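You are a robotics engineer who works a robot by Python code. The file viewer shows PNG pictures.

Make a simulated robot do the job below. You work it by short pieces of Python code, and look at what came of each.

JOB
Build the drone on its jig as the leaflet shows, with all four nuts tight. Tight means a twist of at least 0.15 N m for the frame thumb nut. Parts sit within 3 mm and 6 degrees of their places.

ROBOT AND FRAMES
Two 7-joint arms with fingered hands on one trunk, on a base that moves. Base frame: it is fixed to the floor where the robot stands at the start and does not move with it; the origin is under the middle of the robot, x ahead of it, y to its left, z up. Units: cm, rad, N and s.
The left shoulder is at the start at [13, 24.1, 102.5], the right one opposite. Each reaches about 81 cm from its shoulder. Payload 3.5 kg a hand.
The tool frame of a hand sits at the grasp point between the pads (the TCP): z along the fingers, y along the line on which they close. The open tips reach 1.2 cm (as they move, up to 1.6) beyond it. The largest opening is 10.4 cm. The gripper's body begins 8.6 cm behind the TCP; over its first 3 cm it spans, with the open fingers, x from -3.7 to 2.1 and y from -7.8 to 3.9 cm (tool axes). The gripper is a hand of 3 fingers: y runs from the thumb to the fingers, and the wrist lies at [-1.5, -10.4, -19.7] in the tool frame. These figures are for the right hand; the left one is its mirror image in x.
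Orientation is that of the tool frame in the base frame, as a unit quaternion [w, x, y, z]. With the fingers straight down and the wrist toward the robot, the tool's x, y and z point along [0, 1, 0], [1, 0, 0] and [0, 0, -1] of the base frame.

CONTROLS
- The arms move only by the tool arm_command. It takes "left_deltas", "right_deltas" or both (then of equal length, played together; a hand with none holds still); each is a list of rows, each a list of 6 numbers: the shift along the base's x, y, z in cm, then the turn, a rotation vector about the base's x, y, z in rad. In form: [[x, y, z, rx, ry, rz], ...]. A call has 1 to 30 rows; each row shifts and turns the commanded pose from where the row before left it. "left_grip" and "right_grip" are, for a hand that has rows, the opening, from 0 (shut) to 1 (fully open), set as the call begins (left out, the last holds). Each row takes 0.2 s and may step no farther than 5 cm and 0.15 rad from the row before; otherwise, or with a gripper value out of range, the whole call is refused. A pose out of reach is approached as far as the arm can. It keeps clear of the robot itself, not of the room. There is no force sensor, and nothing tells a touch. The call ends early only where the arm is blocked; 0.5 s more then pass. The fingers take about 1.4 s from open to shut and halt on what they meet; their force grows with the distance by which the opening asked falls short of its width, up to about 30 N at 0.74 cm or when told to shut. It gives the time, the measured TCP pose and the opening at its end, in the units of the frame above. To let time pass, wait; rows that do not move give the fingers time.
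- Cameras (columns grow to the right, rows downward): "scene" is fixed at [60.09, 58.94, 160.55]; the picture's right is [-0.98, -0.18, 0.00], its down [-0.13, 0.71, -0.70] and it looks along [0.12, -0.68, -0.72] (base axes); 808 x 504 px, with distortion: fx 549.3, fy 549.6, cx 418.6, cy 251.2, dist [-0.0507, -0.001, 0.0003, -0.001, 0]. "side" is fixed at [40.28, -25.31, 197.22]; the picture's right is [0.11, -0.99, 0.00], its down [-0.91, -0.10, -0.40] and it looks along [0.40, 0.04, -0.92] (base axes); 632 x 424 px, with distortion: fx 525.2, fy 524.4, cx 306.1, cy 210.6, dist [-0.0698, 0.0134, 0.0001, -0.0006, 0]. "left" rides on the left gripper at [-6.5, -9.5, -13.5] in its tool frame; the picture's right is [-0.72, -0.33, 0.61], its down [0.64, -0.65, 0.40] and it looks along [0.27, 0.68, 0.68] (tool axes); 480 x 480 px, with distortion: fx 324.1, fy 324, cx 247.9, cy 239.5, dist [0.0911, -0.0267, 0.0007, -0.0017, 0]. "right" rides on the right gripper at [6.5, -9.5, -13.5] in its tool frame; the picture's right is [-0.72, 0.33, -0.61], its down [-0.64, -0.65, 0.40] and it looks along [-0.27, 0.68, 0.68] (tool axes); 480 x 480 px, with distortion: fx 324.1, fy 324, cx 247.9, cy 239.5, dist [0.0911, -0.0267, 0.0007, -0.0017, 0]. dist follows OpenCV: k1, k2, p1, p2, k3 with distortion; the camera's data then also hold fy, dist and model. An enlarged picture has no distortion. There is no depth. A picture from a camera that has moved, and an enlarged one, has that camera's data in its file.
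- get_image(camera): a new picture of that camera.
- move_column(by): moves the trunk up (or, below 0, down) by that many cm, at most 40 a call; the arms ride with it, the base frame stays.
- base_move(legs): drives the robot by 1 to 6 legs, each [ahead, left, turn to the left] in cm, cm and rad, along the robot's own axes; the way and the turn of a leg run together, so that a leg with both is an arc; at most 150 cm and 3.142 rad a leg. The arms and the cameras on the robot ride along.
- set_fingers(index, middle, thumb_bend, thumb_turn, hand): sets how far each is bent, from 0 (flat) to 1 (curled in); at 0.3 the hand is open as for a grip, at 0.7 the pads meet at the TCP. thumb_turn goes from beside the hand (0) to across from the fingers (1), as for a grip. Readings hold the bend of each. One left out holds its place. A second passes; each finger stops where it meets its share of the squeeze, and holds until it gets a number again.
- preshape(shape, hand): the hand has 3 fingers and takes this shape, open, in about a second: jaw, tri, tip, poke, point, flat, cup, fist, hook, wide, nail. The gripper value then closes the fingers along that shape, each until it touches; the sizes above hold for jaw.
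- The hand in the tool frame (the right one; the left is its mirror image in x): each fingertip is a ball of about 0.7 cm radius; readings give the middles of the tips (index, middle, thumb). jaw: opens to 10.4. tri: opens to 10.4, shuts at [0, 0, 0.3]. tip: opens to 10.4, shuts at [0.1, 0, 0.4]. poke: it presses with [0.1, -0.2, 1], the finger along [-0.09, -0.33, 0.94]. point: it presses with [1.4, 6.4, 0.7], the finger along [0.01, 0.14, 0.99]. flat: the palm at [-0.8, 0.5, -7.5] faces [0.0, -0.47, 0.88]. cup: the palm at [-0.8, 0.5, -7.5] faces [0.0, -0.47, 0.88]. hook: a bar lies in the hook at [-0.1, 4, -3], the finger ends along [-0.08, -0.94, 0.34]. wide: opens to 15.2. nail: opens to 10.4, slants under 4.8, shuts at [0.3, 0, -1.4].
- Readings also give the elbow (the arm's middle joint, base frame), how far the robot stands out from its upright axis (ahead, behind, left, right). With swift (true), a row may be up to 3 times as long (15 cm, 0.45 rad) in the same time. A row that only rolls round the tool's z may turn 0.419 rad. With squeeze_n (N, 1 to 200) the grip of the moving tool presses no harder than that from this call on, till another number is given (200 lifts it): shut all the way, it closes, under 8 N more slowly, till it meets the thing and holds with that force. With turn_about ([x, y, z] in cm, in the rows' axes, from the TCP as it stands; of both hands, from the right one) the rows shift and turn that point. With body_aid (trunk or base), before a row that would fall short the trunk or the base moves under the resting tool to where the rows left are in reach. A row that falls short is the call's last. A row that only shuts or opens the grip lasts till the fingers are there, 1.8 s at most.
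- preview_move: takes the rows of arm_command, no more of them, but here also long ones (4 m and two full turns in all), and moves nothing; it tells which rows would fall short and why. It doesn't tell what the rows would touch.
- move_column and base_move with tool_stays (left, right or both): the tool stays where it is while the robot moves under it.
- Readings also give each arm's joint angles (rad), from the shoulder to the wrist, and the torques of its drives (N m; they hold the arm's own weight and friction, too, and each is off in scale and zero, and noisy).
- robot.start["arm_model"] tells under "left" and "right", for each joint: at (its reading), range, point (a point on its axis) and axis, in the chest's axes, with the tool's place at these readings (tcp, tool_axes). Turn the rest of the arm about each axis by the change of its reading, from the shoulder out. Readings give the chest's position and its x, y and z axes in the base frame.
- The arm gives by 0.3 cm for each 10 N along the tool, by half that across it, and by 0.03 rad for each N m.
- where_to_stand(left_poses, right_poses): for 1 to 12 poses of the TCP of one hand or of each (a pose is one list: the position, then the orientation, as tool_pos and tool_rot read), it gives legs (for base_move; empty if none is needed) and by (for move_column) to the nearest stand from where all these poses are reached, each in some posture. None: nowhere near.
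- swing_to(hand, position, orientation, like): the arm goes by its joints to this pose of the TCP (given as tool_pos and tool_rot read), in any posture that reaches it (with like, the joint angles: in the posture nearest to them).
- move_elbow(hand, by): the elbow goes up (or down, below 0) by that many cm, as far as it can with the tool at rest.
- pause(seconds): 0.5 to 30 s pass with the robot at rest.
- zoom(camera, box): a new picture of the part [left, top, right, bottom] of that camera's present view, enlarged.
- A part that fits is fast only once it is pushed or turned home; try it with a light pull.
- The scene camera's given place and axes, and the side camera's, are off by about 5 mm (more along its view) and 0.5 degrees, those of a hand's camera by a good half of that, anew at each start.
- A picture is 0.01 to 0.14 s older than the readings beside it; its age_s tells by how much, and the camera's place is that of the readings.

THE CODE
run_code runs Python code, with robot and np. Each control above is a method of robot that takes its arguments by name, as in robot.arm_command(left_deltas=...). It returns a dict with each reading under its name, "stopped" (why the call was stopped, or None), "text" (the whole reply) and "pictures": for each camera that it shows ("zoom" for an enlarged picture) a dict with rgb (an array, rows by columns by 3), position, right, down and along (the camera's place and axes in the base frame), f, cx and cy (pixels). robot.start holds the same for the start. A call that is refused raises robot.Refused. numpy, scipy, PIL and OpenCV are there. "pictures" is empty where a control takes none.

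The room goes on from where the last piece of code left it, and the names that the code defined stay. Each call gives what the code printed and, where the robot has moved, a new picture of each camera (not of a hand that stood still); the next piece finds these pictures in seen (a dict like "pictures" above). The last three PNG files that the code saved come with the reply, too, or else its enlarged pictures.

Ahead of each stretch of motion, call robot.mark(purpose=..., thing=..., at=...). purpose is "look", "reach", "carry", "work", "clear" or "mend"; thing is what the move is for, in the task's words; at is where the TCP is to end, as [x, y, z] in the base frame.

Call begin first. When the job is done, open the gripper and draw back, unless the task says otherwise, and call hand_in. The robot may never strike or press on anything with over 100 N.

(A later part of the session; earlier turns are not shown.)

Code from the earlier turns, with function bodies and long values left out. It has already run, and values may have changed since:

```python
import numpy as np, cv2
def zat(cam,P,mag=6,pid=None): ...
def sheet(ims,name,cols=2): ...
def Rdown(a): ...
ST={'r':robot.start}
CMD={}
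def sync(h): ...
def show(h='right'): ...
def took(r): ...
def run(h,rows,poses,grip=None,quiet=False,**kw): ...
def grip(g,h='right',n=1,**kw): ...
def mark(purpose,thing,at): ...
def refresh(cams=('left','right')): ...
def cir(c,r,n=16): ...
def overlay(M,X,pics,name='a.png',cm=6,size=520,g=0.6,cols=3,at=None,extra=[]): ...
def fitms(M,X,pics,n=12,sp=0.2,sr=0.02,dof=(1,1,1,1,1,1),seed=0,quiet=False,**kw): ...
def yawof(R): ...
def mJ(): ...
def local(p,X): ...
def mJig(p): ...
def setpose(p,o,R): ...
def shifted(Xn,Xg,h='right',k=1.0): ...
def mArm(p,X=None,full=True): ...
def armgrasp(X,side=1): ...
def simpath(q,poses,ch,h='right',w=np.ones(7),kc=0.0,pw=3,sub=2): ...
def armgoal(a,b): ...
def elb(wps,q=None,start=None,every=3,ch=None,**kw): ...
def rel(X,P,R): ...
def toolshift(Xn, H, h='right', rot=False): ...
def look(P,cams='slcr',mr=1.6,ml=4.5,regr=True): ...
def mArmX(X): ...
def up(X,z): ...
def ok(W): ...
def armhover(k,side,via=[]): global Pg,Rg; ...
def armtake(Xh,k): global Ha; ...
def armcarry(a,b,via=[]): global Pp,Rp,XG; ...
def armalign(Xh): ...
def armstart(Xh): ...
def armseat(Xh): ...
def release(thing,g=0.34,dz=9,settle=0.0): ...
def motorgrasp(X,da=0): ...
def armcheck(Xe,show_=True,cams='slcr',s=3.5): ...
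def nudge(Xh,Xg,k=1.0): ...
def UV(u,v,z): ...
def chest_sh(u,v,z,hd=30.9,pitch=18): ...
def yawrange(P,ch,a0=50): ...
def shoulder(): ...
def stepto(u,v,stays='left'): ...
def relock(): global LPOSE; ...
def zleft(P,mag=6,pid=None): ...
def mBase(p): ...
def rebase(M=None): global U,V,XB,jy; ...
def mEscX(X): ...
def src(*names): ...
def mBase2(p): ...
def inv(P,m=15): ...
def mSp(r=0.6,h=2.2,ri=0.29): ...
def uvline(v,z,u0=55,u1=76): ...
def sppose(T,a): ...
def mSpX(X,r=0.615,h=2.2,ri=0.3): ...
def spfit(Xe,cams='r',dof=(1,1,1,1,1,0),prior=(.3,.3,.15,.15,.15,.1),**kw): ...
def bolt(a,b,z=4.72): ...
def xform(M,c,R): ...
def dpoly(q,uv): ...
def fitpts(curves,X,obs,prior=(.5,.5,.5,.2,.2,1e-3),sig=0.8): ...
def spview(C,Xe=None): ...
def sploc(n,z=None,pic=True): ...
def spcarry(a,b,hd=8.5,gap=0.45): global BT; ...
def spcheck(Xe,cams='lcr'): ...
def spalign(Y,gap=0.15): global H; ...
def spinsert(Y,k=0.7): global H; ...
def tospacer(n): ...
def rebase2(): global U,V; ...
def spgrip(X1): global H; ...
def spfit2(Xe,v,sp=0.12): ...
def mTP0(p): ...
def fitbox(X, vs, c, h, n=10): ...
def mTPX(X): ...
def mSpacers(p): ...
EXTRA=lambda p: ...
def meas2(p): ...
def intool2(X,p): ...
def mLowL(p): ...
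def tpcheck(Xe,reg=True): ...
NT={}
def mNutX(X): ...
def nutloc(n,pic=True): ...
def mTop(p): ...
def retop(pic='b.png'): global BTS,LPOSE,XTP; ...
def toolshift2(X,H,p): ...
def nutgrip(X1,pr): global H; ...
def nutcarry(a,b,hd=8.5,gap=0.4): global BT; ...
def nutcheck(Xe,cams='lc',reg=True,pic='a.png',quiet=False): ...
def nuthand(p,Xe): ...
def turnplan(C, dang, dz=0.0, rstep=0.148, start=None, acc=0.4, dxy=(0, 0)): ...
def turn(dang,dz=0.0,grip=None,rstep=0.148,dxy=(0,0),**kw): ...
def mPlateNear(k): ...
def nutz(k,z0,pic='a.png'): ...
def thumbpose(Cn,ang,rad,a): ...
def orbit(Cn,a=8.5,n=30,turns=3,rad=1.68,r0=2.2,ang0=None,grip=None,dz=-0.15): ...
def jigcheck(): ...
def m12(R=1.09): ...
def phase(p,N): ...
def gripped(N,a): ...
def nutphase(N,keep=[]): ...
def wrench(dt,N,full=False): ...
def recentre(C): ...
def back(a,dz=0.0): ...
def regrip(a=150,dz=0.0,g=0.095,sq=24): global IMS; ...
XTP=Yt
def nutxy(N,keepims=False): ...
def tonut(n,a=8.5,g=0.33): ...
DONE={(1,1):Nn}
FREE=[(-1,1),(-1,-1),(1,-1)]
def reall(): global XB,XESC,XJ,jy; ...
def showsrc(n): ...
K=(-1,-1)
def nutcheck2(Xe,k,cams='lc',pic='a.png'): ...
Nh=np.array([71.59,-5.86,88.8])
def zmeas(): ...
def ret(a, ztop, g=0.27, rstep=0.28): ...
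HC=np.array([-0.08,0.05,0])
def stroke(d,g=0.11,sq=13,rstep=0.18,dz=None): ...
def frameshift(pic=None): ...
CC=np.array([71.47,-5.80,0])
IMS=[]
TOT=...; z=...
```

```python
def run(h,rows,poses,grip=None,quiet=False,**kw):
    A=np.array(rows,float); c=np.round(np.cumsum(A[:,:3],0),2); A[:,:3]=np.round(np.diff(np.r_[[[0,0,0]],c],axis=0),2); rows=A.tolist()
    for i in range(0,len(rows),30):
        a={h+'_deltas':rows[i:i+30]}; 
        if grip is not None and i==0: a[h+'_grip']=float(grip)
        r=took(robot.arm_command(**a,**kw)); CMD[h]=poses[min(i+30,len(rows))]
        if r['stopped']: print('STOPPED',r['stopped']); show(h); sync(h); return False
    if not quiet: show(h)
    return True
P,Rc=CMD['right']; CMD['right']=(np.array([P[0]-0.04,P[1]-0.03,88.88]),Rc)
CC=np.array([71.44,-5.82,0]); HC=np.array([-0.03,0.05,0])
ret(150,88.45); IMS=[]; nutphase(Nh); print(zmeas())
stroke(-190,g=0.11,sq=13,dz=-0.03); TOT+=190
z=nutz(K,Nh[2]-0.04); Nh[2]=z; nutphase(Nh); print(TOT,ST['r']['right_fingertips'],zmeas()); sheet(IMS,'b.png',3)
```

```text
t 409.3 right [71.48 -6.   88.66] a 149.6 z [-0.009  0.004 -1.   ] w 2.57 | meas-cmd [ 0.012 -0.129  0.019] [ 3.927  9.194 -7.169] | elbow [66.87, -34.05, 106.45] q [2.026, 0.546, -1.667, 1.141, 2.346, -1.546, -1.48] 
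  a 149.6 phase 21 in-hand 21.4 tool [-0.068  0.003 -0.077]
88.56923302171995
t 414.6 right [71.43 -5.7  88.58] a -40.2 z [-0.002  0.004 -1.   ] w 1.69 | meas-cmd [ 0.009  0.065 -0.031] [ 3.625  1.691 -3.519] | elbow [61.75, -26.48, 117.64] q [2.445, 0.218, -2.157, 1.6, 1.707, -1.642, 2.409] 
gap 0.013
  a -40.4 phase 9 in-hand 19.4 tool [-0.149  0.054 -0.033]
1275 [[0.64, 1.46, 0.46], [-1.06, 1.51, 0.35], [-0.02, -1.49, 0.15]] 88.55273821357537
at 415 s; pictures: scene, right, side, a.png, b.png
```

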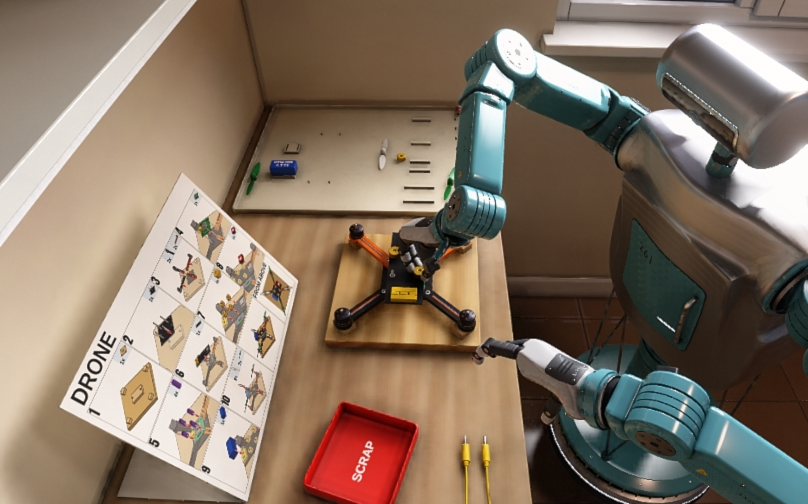

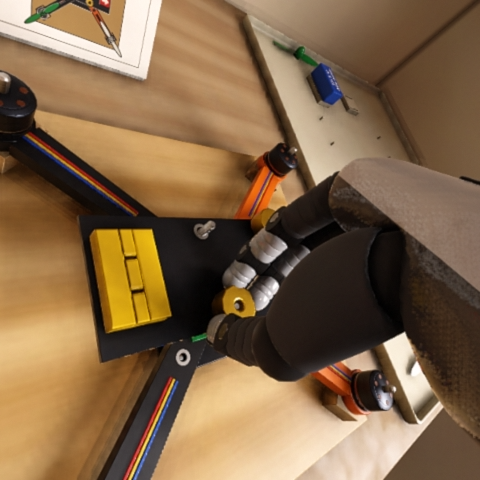

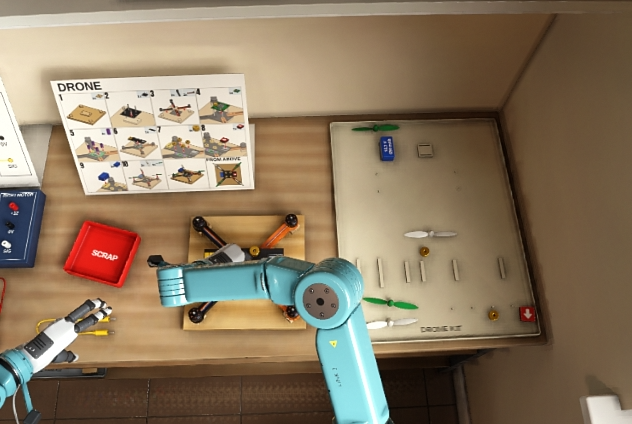

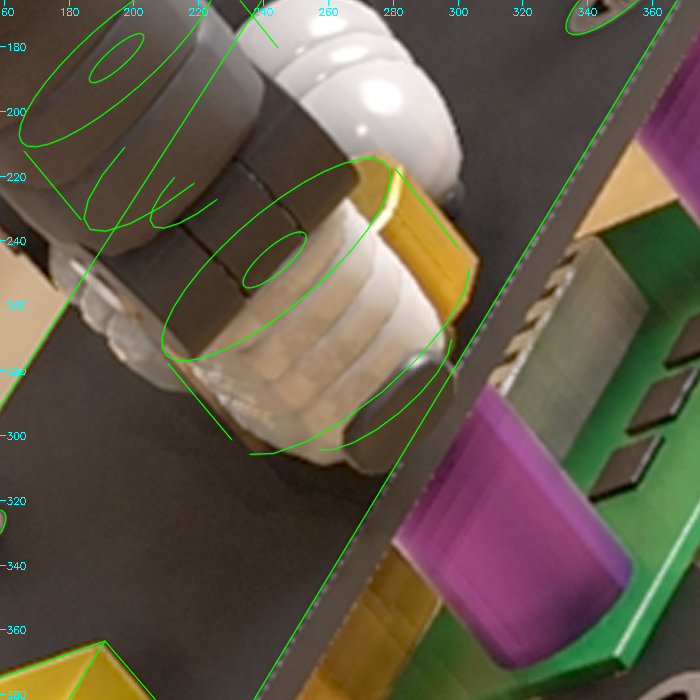

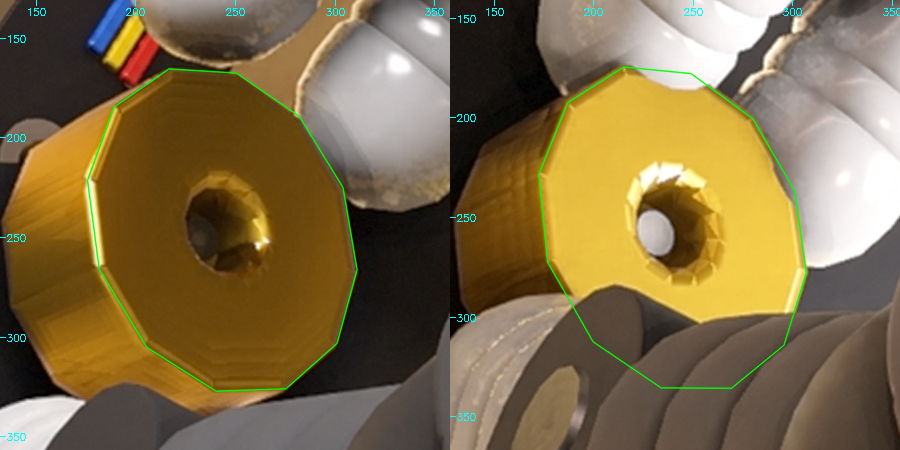

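```python
def twist(d,g=0.1,sq=21,rstep=0.12):
    P,Rc=CMD['right']; rows,poses=turnplan(P+Rc@HC,d,0,rstep); 
    run('right',rows,poses,g,squeeze_n=sq); r=nutphase(Nh); print('   tips',ST['r']['right_fingertips']); return r
IMS=[]; twist(-50); TOT+=50
z=nutz(K,Nh[2]-0.04); Nh[2]=z; sheet(IMS,'b.png',3)
```

```text
t 416.8 right [71.6  -5.73 88.63] a -90.1 z [ 0.002 -0.    -1.   ] w 1.47 | meas-cmd [0.13  0.04  0.019] [-0. -2. -2.] | elbow [60.73, -21.36, 113.38] q [2.286, 0.061, -2.175, 1.059, 2.068, -1.951, 2.887] 
  a -90.3 phase 19 in-hand 19.3 tool [-0.134  0.033 -0.073]
   tips [[0.63, 1.44, 0.39], [-1.14, 1.42, 0.27], [-0.01, -1.5, 0.32]]
gap 0.003
at 417 s; pictures: scene, right, side, a.png, b.png
```

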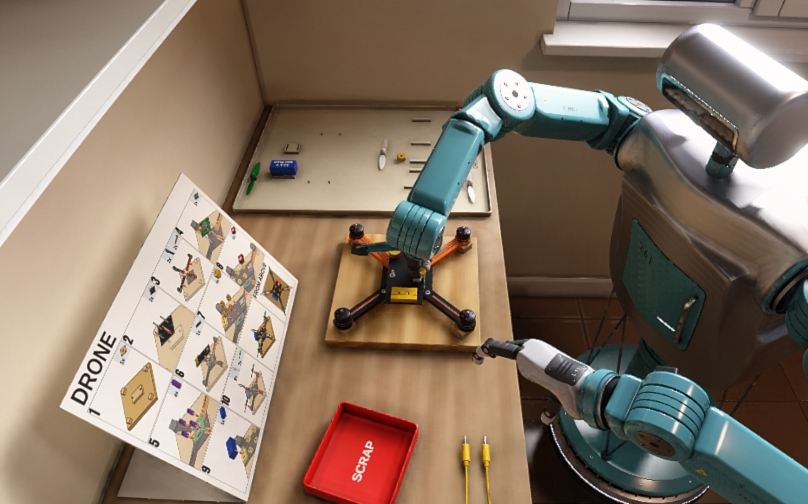

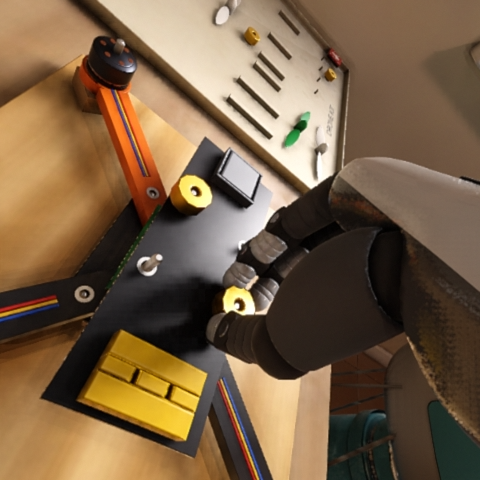

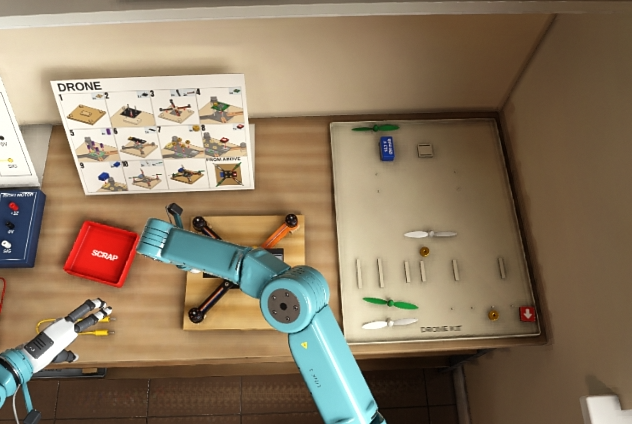

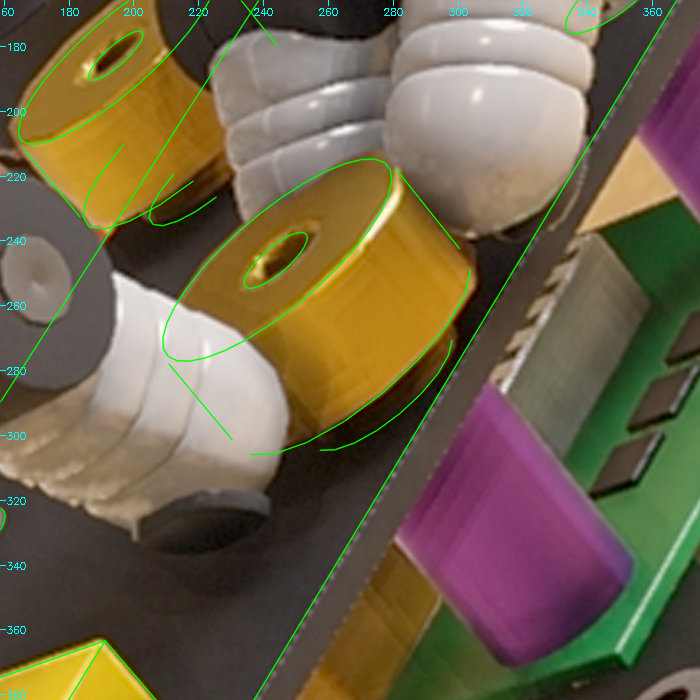

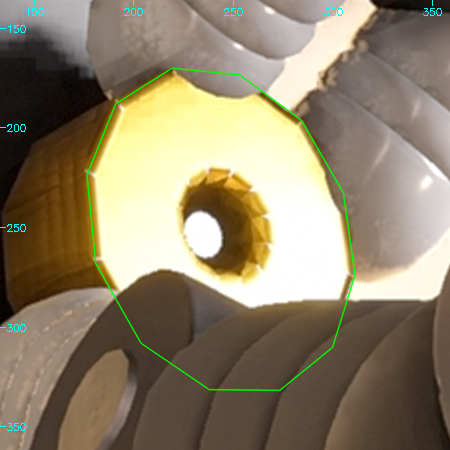

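```python
HC=np.array([0.02,0.05,0])
ret(150,88.47); IMS=[]; ph0,a0=nutphase(Nh); print(zmeas())
stroke(-70,g=0.1,sq=21,dz=0,rstep=0.14); TOT+=70
ph1,a1=nutphase(Nh); print(ST['r']['right_fingertips'])
slip=((ph1-a1)-(ph0-a0)+15)%30-15; print('slip',slip)
if abs(slip)<4 and ST['r']['right_fingertips'][2][0]>-0.15:
    ph2,a2=twist(-45); TOT+=45
sheet(IMS,'b.png',3)
```

```text
t 421.7 right [71.4  -5.89 88.75] a 149.7 z [-0.002  0.003 -1.   ] w 2.71 | meas-cmd [-0.093 -0.062  0.077] [ 3.465  2.    -4.439] | elbow [66.84, -33.72, 107.21] q [2.033, 0.539, -1.679, 1.136, 2.351, -1.545, -1.484] 
  a 149.8 phase 18 in-hand 18.2 tool [ 0.094 -0.198  0.127]
88.71356320957864
t 425.4 right [71.51 -5.81 88.78] a 79.8 z [-0.003  0.006 -1.   ] w 1.48 | meas-cmd [0.059 0.063 0.107] [ 6.326  3.462 -3.709] | elbow [64.86, -43.29, 112.57] q [2.388, 0.824, -2.058, 1.836, 1.84, -0.742, 0.065] 
  a 79.8 phase 23 in-hand 3.2 tool [ 0.077 -0.012  0.037]
[[0.7, 1.46, 0.49], [-1.06, 1.19, 0.2], [-0.24, -1.38, 0.11]]
slip -14.99767676082952
at 425 s; pictures: scene, right, side, b.png
```

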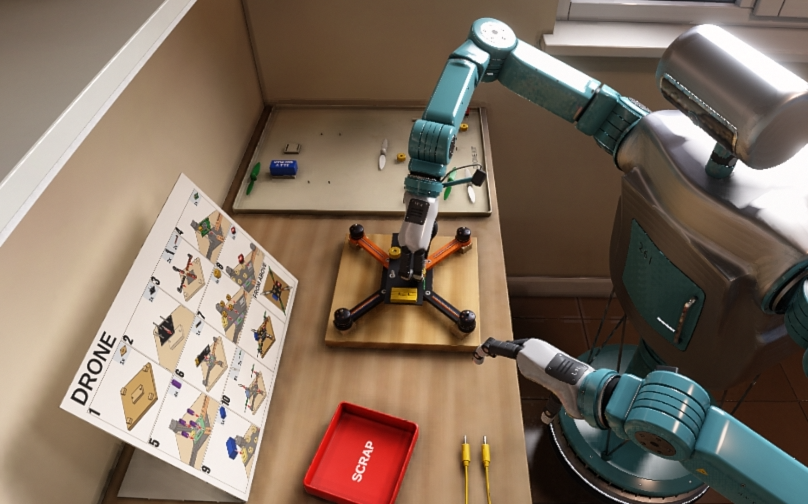

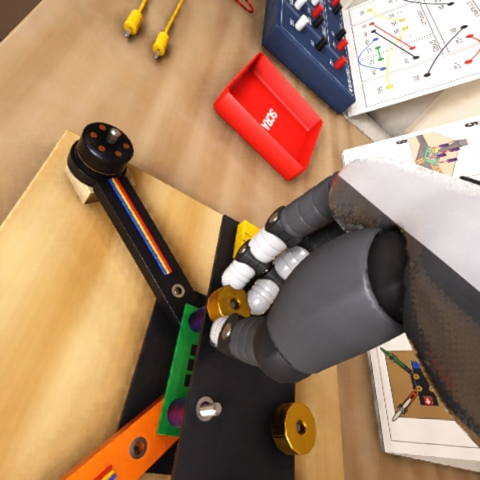

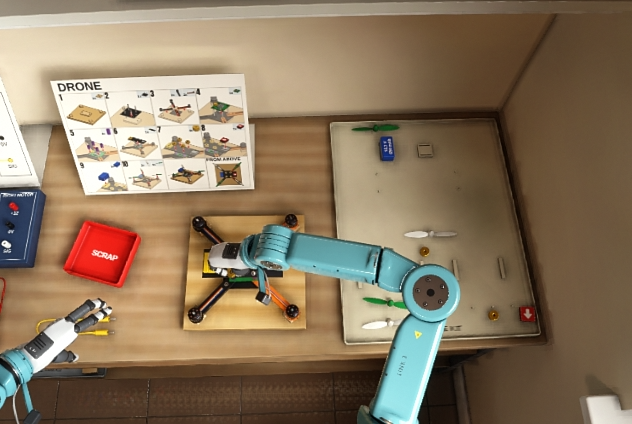

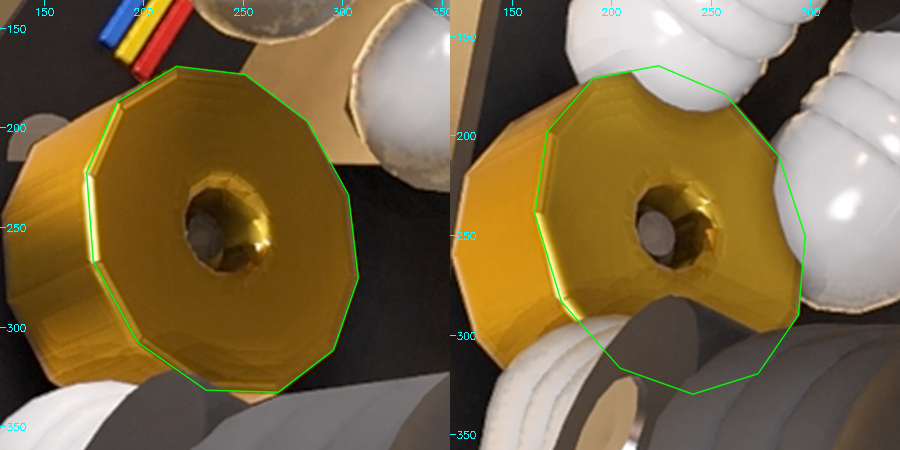

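```python
P,Rc=CMD['right']; rows,poses=turnplan(P+Rc@HC,-22,-0.12,0.1); run('right',rows,poses,0.1,squeeze_n=24); nutphase(Nh); print(ST['r']['right_fingertips'])
sheet(IMS,'b.png',3); z=nutz(K,Nh[2]-0.04); frameshift();
```

```text
t 427.1 right [71.52 -5.94 88.54] a 57.6 z [-0.002  0.007 -1.   ] w 1.48 | meas-cmd [ 0.09  -0.067 -0.013] [ 6.872  2.192 -7.162] | elbow [64.29, -42.81, 114.67] q [2.464, 0.778, -2.138, 1.963, 1.449, -0.787, 0.796] 
  a 57.4 phase 25 in-hand 27.6 tool [0.164 0.054 0.038]
[[0.7, 1.46, 0.49], [-1.09, 1.07, 0.16], [0.0, -1.42, 0.17]]
gap -0.011
top shift [-0.018  0.141  0.   ] -0.16
left cam shift [0.05  0.041 0.   ] 0.63
at 427 s; pictures: scene, right, side, b.png, a.png
```

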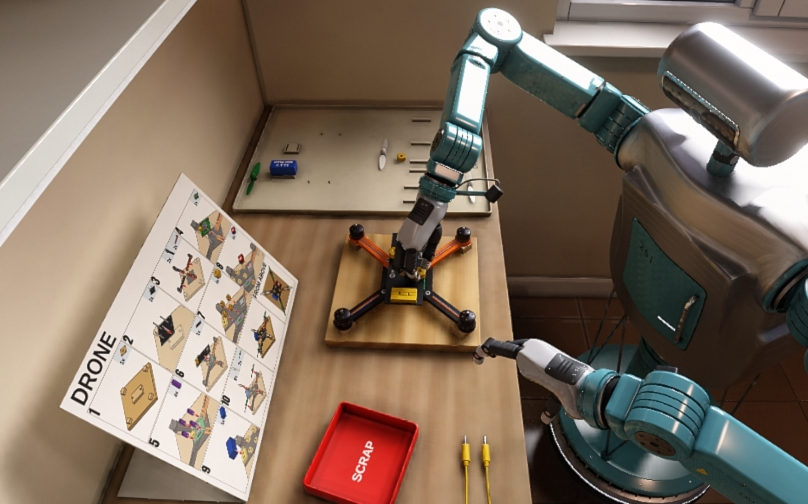

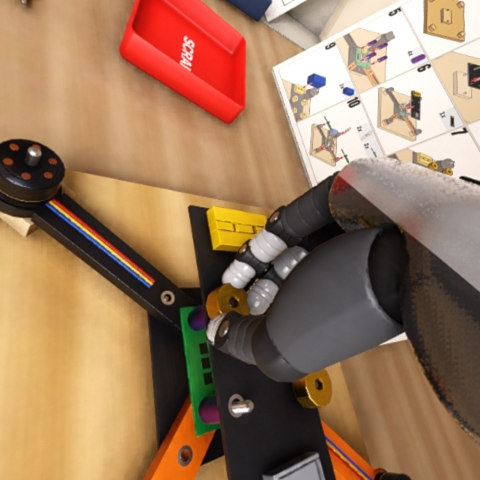

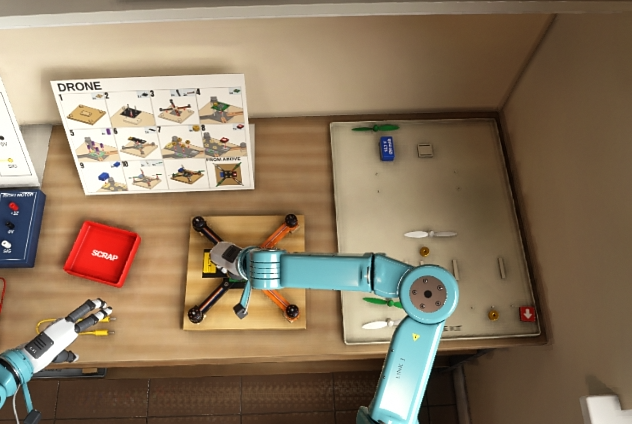

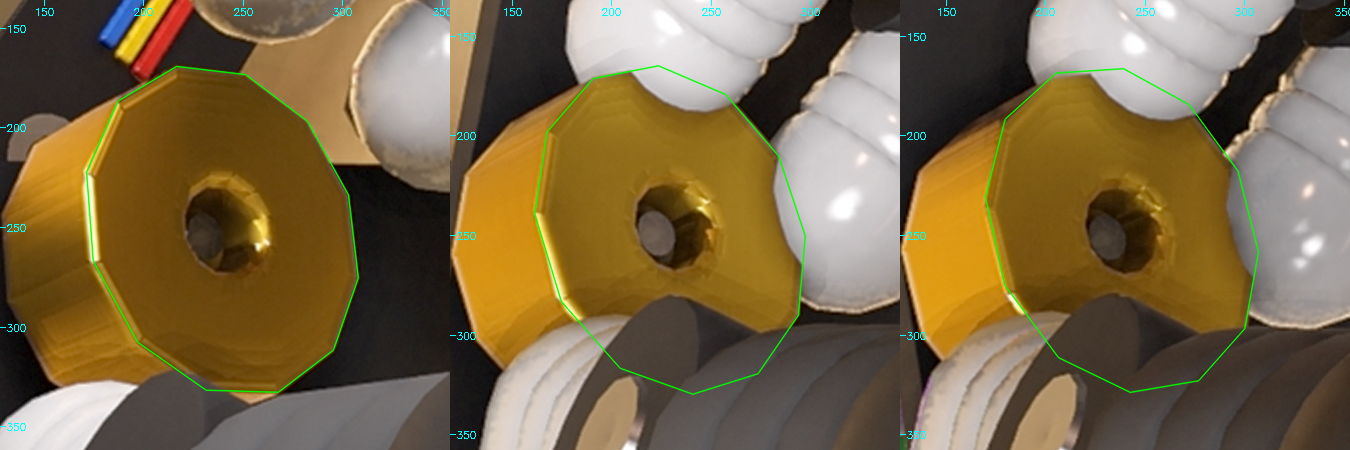

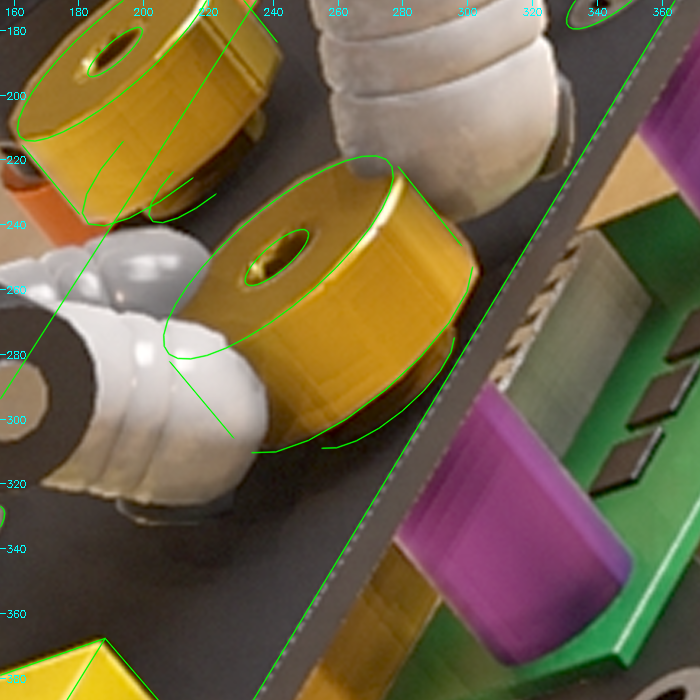

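```python
P,Rc=CMD['right']; s=Rc@np.array([0.15,0.0,0.0])+[0,0,-0.06]
rows,poses=turnplan(P+Rc@HC,14,s[2],0.14,dxy=s[:2]); run('right',[[0]*6]+rows,[poses[0]]+poses,0.22)
IMS=[]; nutphase(Nh); print(zmeas())
```

```text
t 429.0 right [71.52 -5.95 88.6 ] a 71.6 z [ 0.  0. -1.] w 2.29 | meas-cmd [ 0.204 -0.156  0.107] [ 0.     0.    -7.259] | elbow [64.53, -43.01, 113.04] q [2.396, 0.815, -2.072, 1.89, 1.658, -0.747, 0.354] 
  a 71.4 phase 29 in-hand 17.6 tool [-0.048  0.051 -0.039]
88.55494748809969
at 429 s; pictures: scene, right, side, 1428_zoom.png
```

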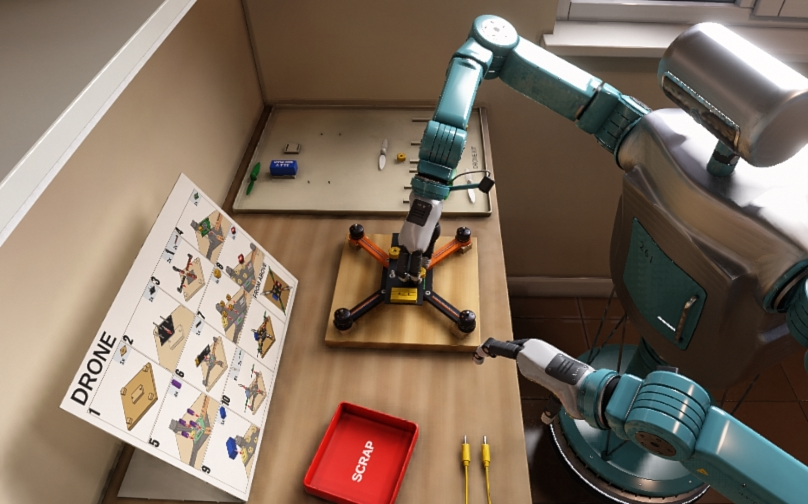

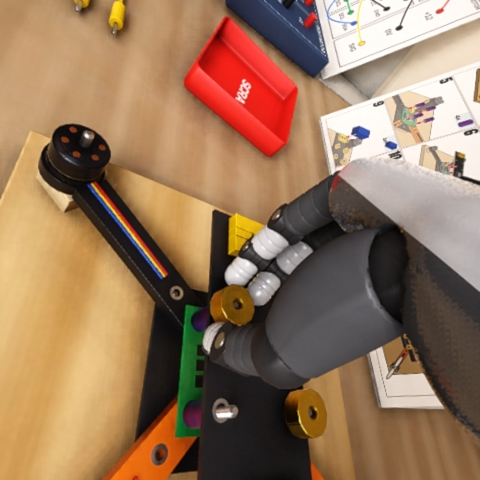

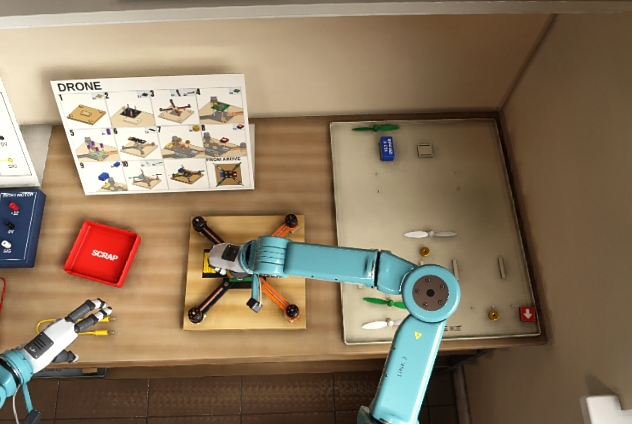

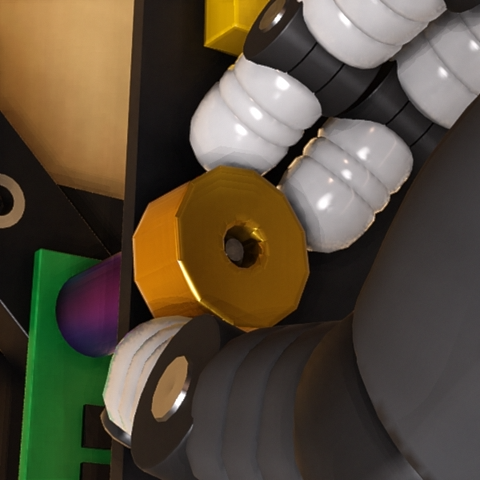

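```python
HC=np.array([-0.05,0.05,0])
grip(0.09,squeeze_n=25); nutphase(Nh)
twist(-20,g=0.09,sq=25); sheet(IMS,'b.png',3)
```

```text
t 430.0 right [71.36 -5.91 88.59] a 71.6 z [-0.002  0.    -1.   ] w 1.6 | meas-cmd [ 0.044 -0.116  0.097] [ 0.313  1.976 -7.259] | elbow [64.53, -43.01, 113.04] q [2.396, 0.815, -2.073, 1.892, 1.658, -0.747, 0.358] 
  tips [[0.56, 1.55, 0.39], [-1.1, 1.25, 0.21], [-0.07, -1.34, 0.11]] [0.64, 0.66, 0.64, 1.0]
  a 71.4 phase 28 in-hand 16.6 tool [-0.052  0.028 -0.092]
t 431.5 right [71.29 -5.94 88.46] a 51.9 z [-0.002  0.007 -1.   ] w 1.28 | meas-cmd [-0.019 -0.169 -0.033] [ 6.978  1.829 -1.155] | elbow [64.24, -42.16, 115.09] q [2.454, 0.754, -2.135, 1.983, 1.361, -0.836, 0.972] 
  a 51.7 phase 25 in-hand 3.3 tool [-0.093  0.025 -0.097]
   tips [[0.65, 1.37, 0.39], [-1.1, 1.25, 0.21], [-0.33, -1.41, 0.24]]
at 432 s; pictures: scene, right, side, b.png
```

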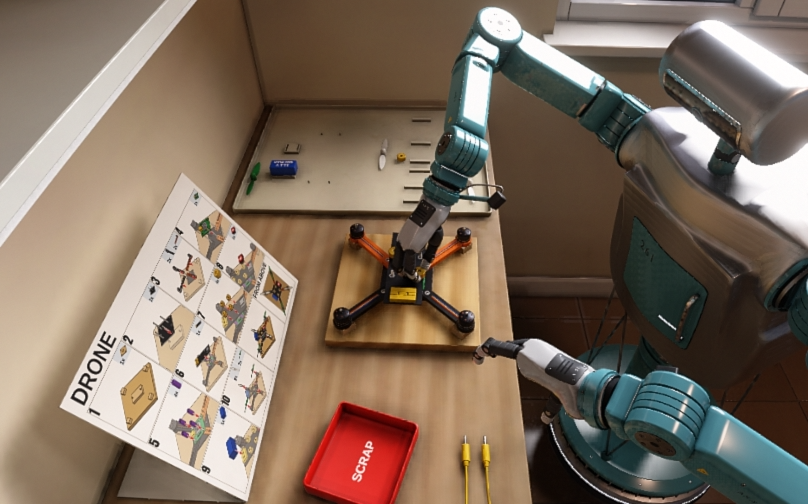

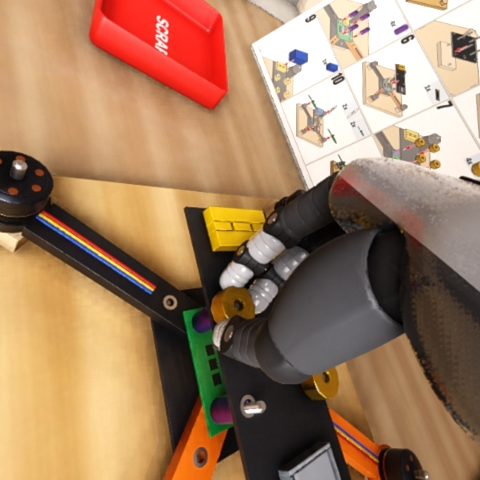

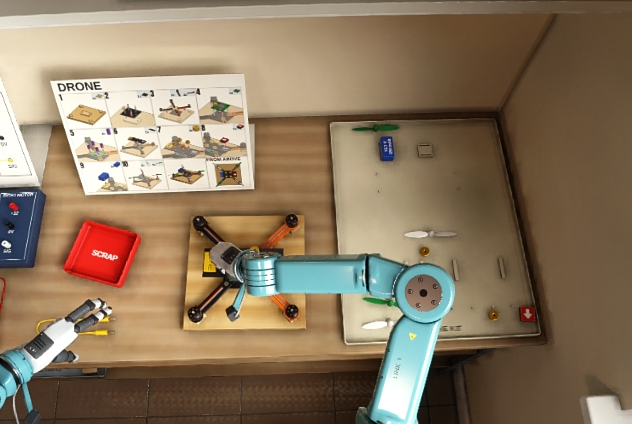

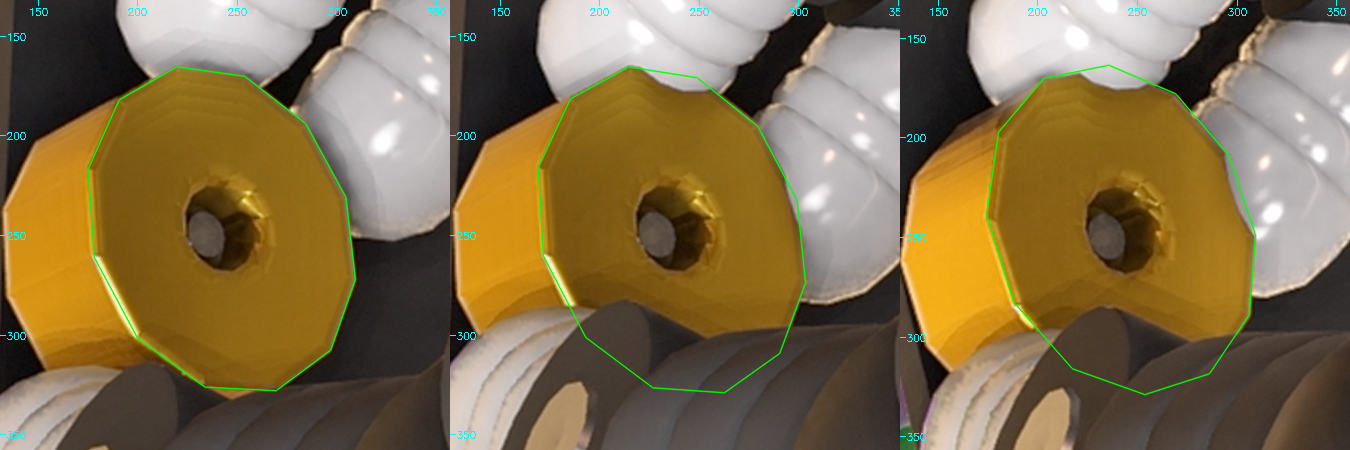

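```python
twist(-12,g=0.09,sq=25); sheet(IMS[1:],'b.png',3); frameshift();
```

```text
t 432.8 right [71.12 -5.47 88.41] a 39.9 z [-0.002  0.005 -1.   ] w 1.33 | meas-cmd [-0.189  0.286 -0.083] [ 5.316  1.935 -0.952] | elbow [64.03, -40.16, 116.35] q [2.475, 0.686, -2.149, 2.009, 1.274, -0.948, 1.283] 
  a 39.8 phase 27 in-hand 17.2 tool [-0.3   -0.475 -0.125]
   tips [[0.52, 0.96, 0.31], [-1.09, 1.34, 0.36], [0.91, -0.71, -0.02]]
top shift [ 0.057 -0.02   0.   ] 0.63
left cam shift [ 0.116 -0.172  0.   ] 0.91
at 433 s; pictures: scene, right, side, b.png
```

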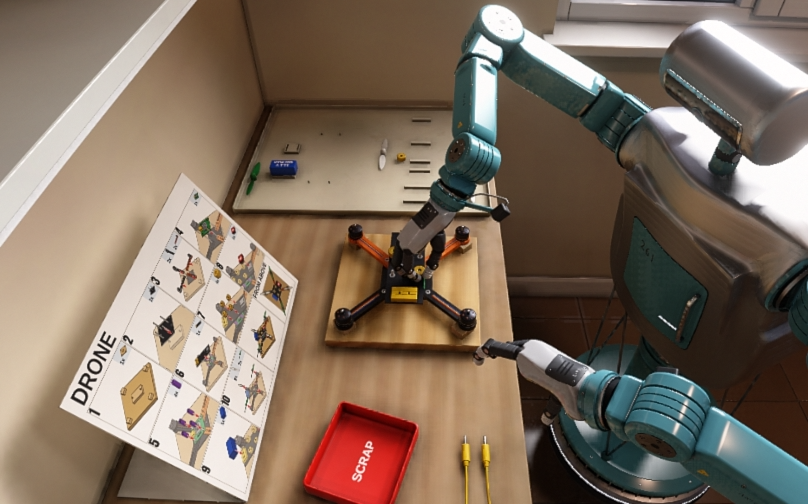

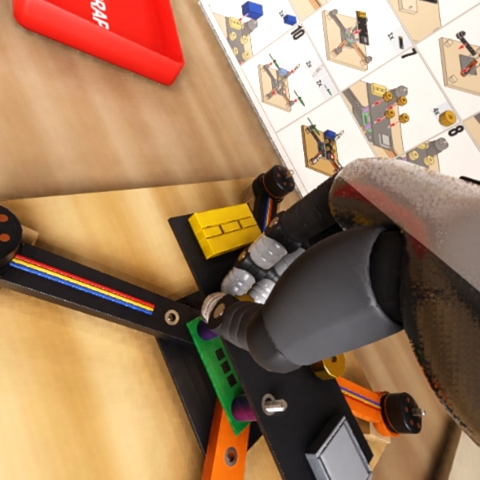

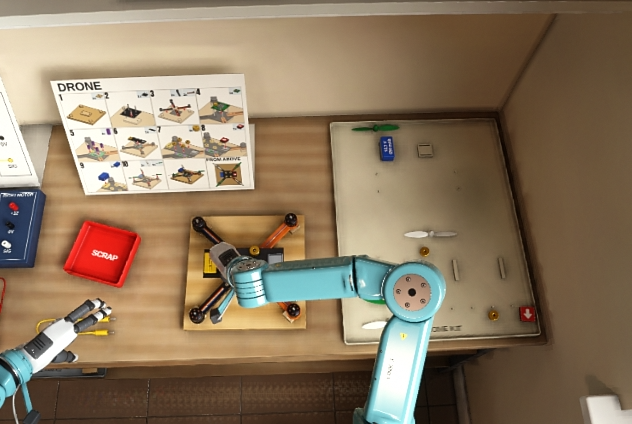

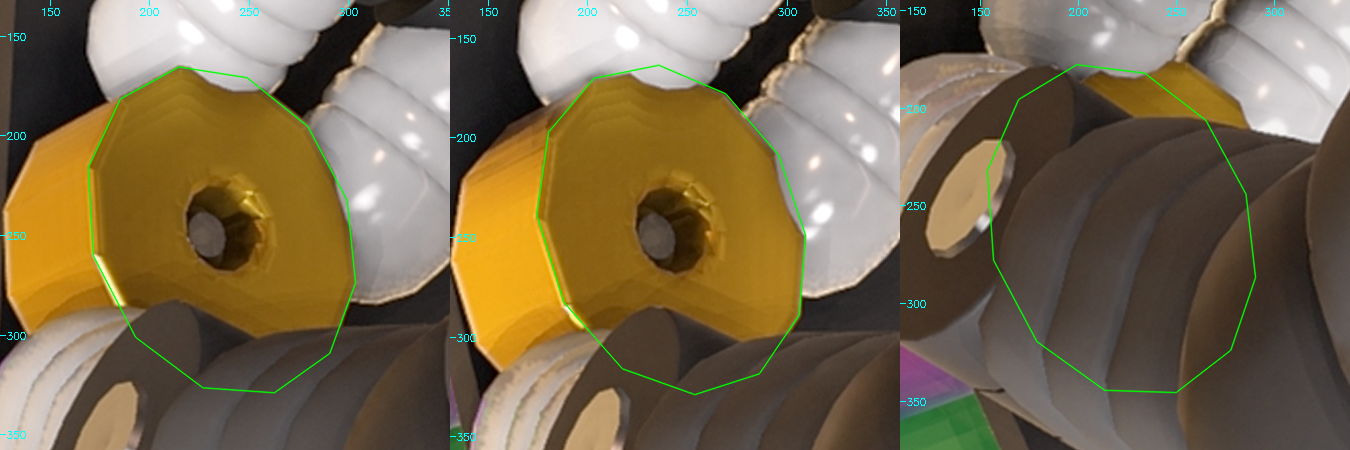

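```python
p=zat('side',NT['n3'],6); q=zat('scene',NT['n3'],6)
def tipsM(g=3.3):
    return [cir((0.6,g/2+0.7,0),0.7),cir((-1.1,g/2+0.7,0),0.7),cir((0,-g/2-0.7,0),0.75)]
ims=[]
for a in (53,75):
    R=Rdown(a)
    ims+=overlay(tipsM(),(NT['n3']-[0,0,0.8],R),[p,q],name=None,cm=7,size=600)
sheet(ims,'a.png',2)
```

```text
at 433 s; pictures: a.png
```

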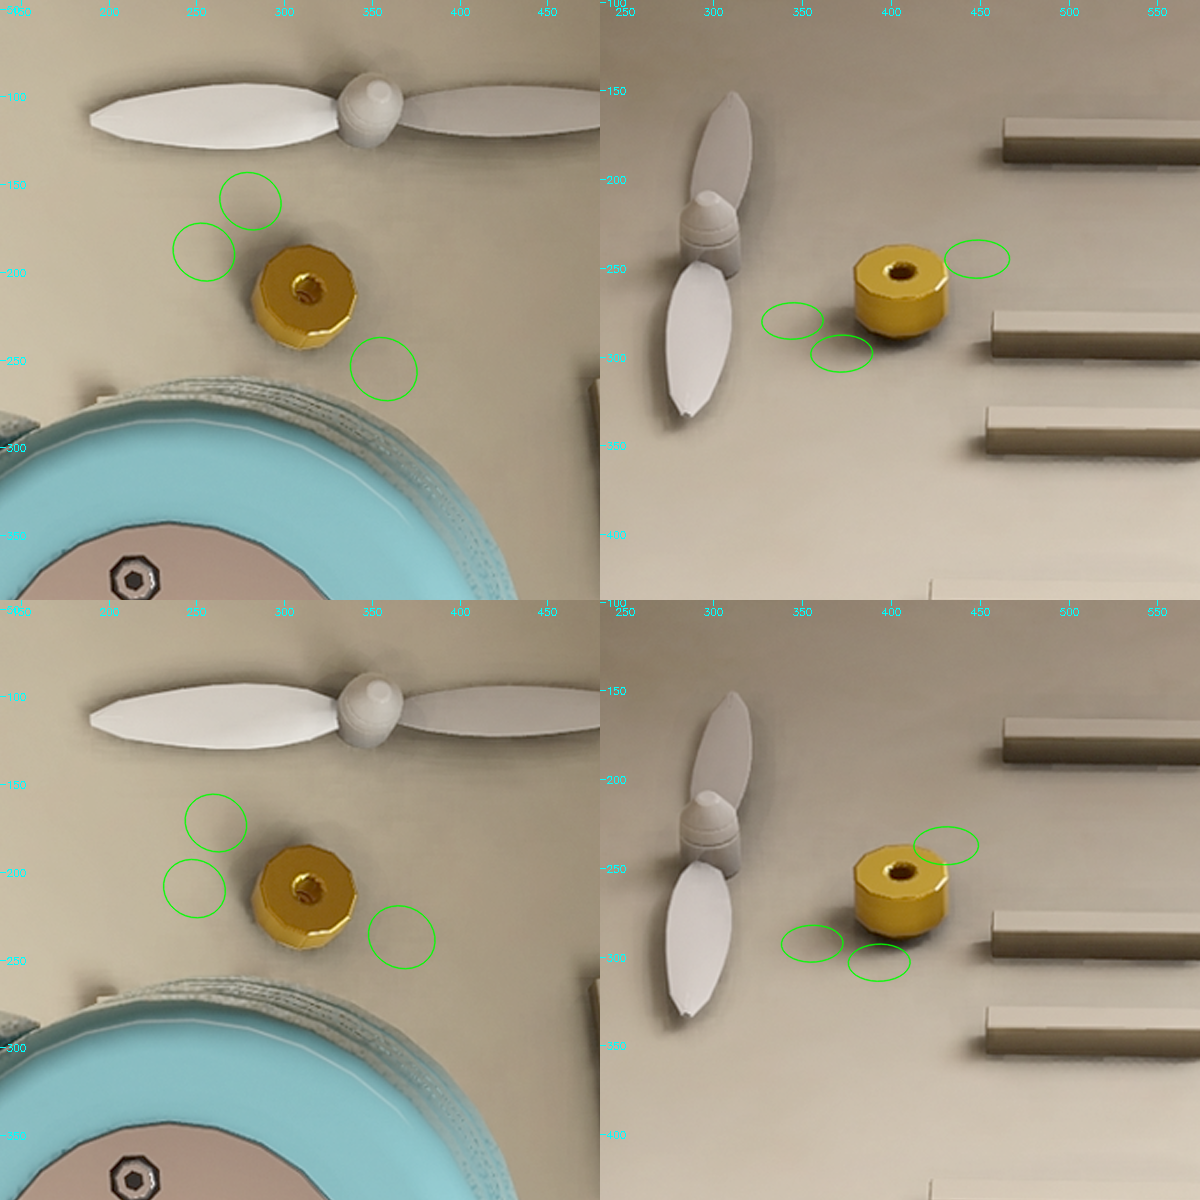

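```python
mark('clear','thumb nut',CMD['right'][0]+[0,0,3])
grip(0.32,squeeze_n=20); IMS=[]; nutphase(Nh)
DONE[K]=Nh.copy(); FREE.remove(K)
tonut('n3',a=70,g=0.32)
reall()
X1,pr=nutloc('n3')
```

```text
t 434.3 right [71.28 -5.83 88.6 ] a 39.7 z [-0.001  0.003 -1.   ] w 3.36 | meas-cmd [-0.029 -0.074  0.107] [ 2.658  0.968 -5.424] | elbow [63.86, -40.63, 116.23] q [2.475, 0.691, -2.152, 2.009, 1.276, -0.949, 1.276] 
  tips [[0.54, 2.33, 0.4], [-1.07, 2.41, 0.39], [0.0, -2.54, 0.29]] [0.57, 0.57, 0.57, 1.0]
  a 39.6 phase 28 in-hand 18.4 tool [-0.23  -0.139 -0.161]
15 rows: every row is in reach
elbow min z 103 max u 69 end [ 53. -62. 103.] min margins [0.5  0.92 0.47 0.47 0.72 0.73 1.77] q end [ 1.83  1.63 -1.52  1.29  2.14 -1.25 -1.11]
t 437.8 right [ 83.65 -48.66  84.1 ] a 69.8 z [ 0.004  0.001 -1.   ] w 3.38 | meas-cmd [0.315 0.008 0.232] [ 1.276 -4.289 -2.945] | elbow [53.33, -61.72, 101.74] q [2.393, 1.635, -1.997, 1.293, 2.079, -1.307, -1.077] 
fit [74.398 -7.937 87.125] yaw -82.07 z [0.002 0.001 1.   ] inl [(169, 191), (176, 196)] sd [0.006 0.006 0.011 0.002 0.004 0.001]
(-1, 1) [76.4   -5.298 88.26 ] [ 0.037 -0.037 -0.001]
(1, -1) [ 72.294 -10.678  88.271] [ 0.06  -0.066  0.01 ]
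reg left [ 0.024  0.015 -0.03 ] [-3.154 -0.876 -0.63 ] score 0.136
nut (1, 1) [-0.032 -0.109 -0.045]
nut (-1, -1) [-0.078 -0.101 -0.044]
jig [-0.848 -0.371  0.   ] -0.92
fit [ 83.445 -48.684  81.838] yaw 0.00 z [0. 0. 1.] inl [(45, 54)] sd [0.01 0.01]
in tool [ 0.191 -0.104  2.064] off [-0.15  -0.032  0.1  ]
at 438 s; pictures: scene, right, side, b.png, a.png
```

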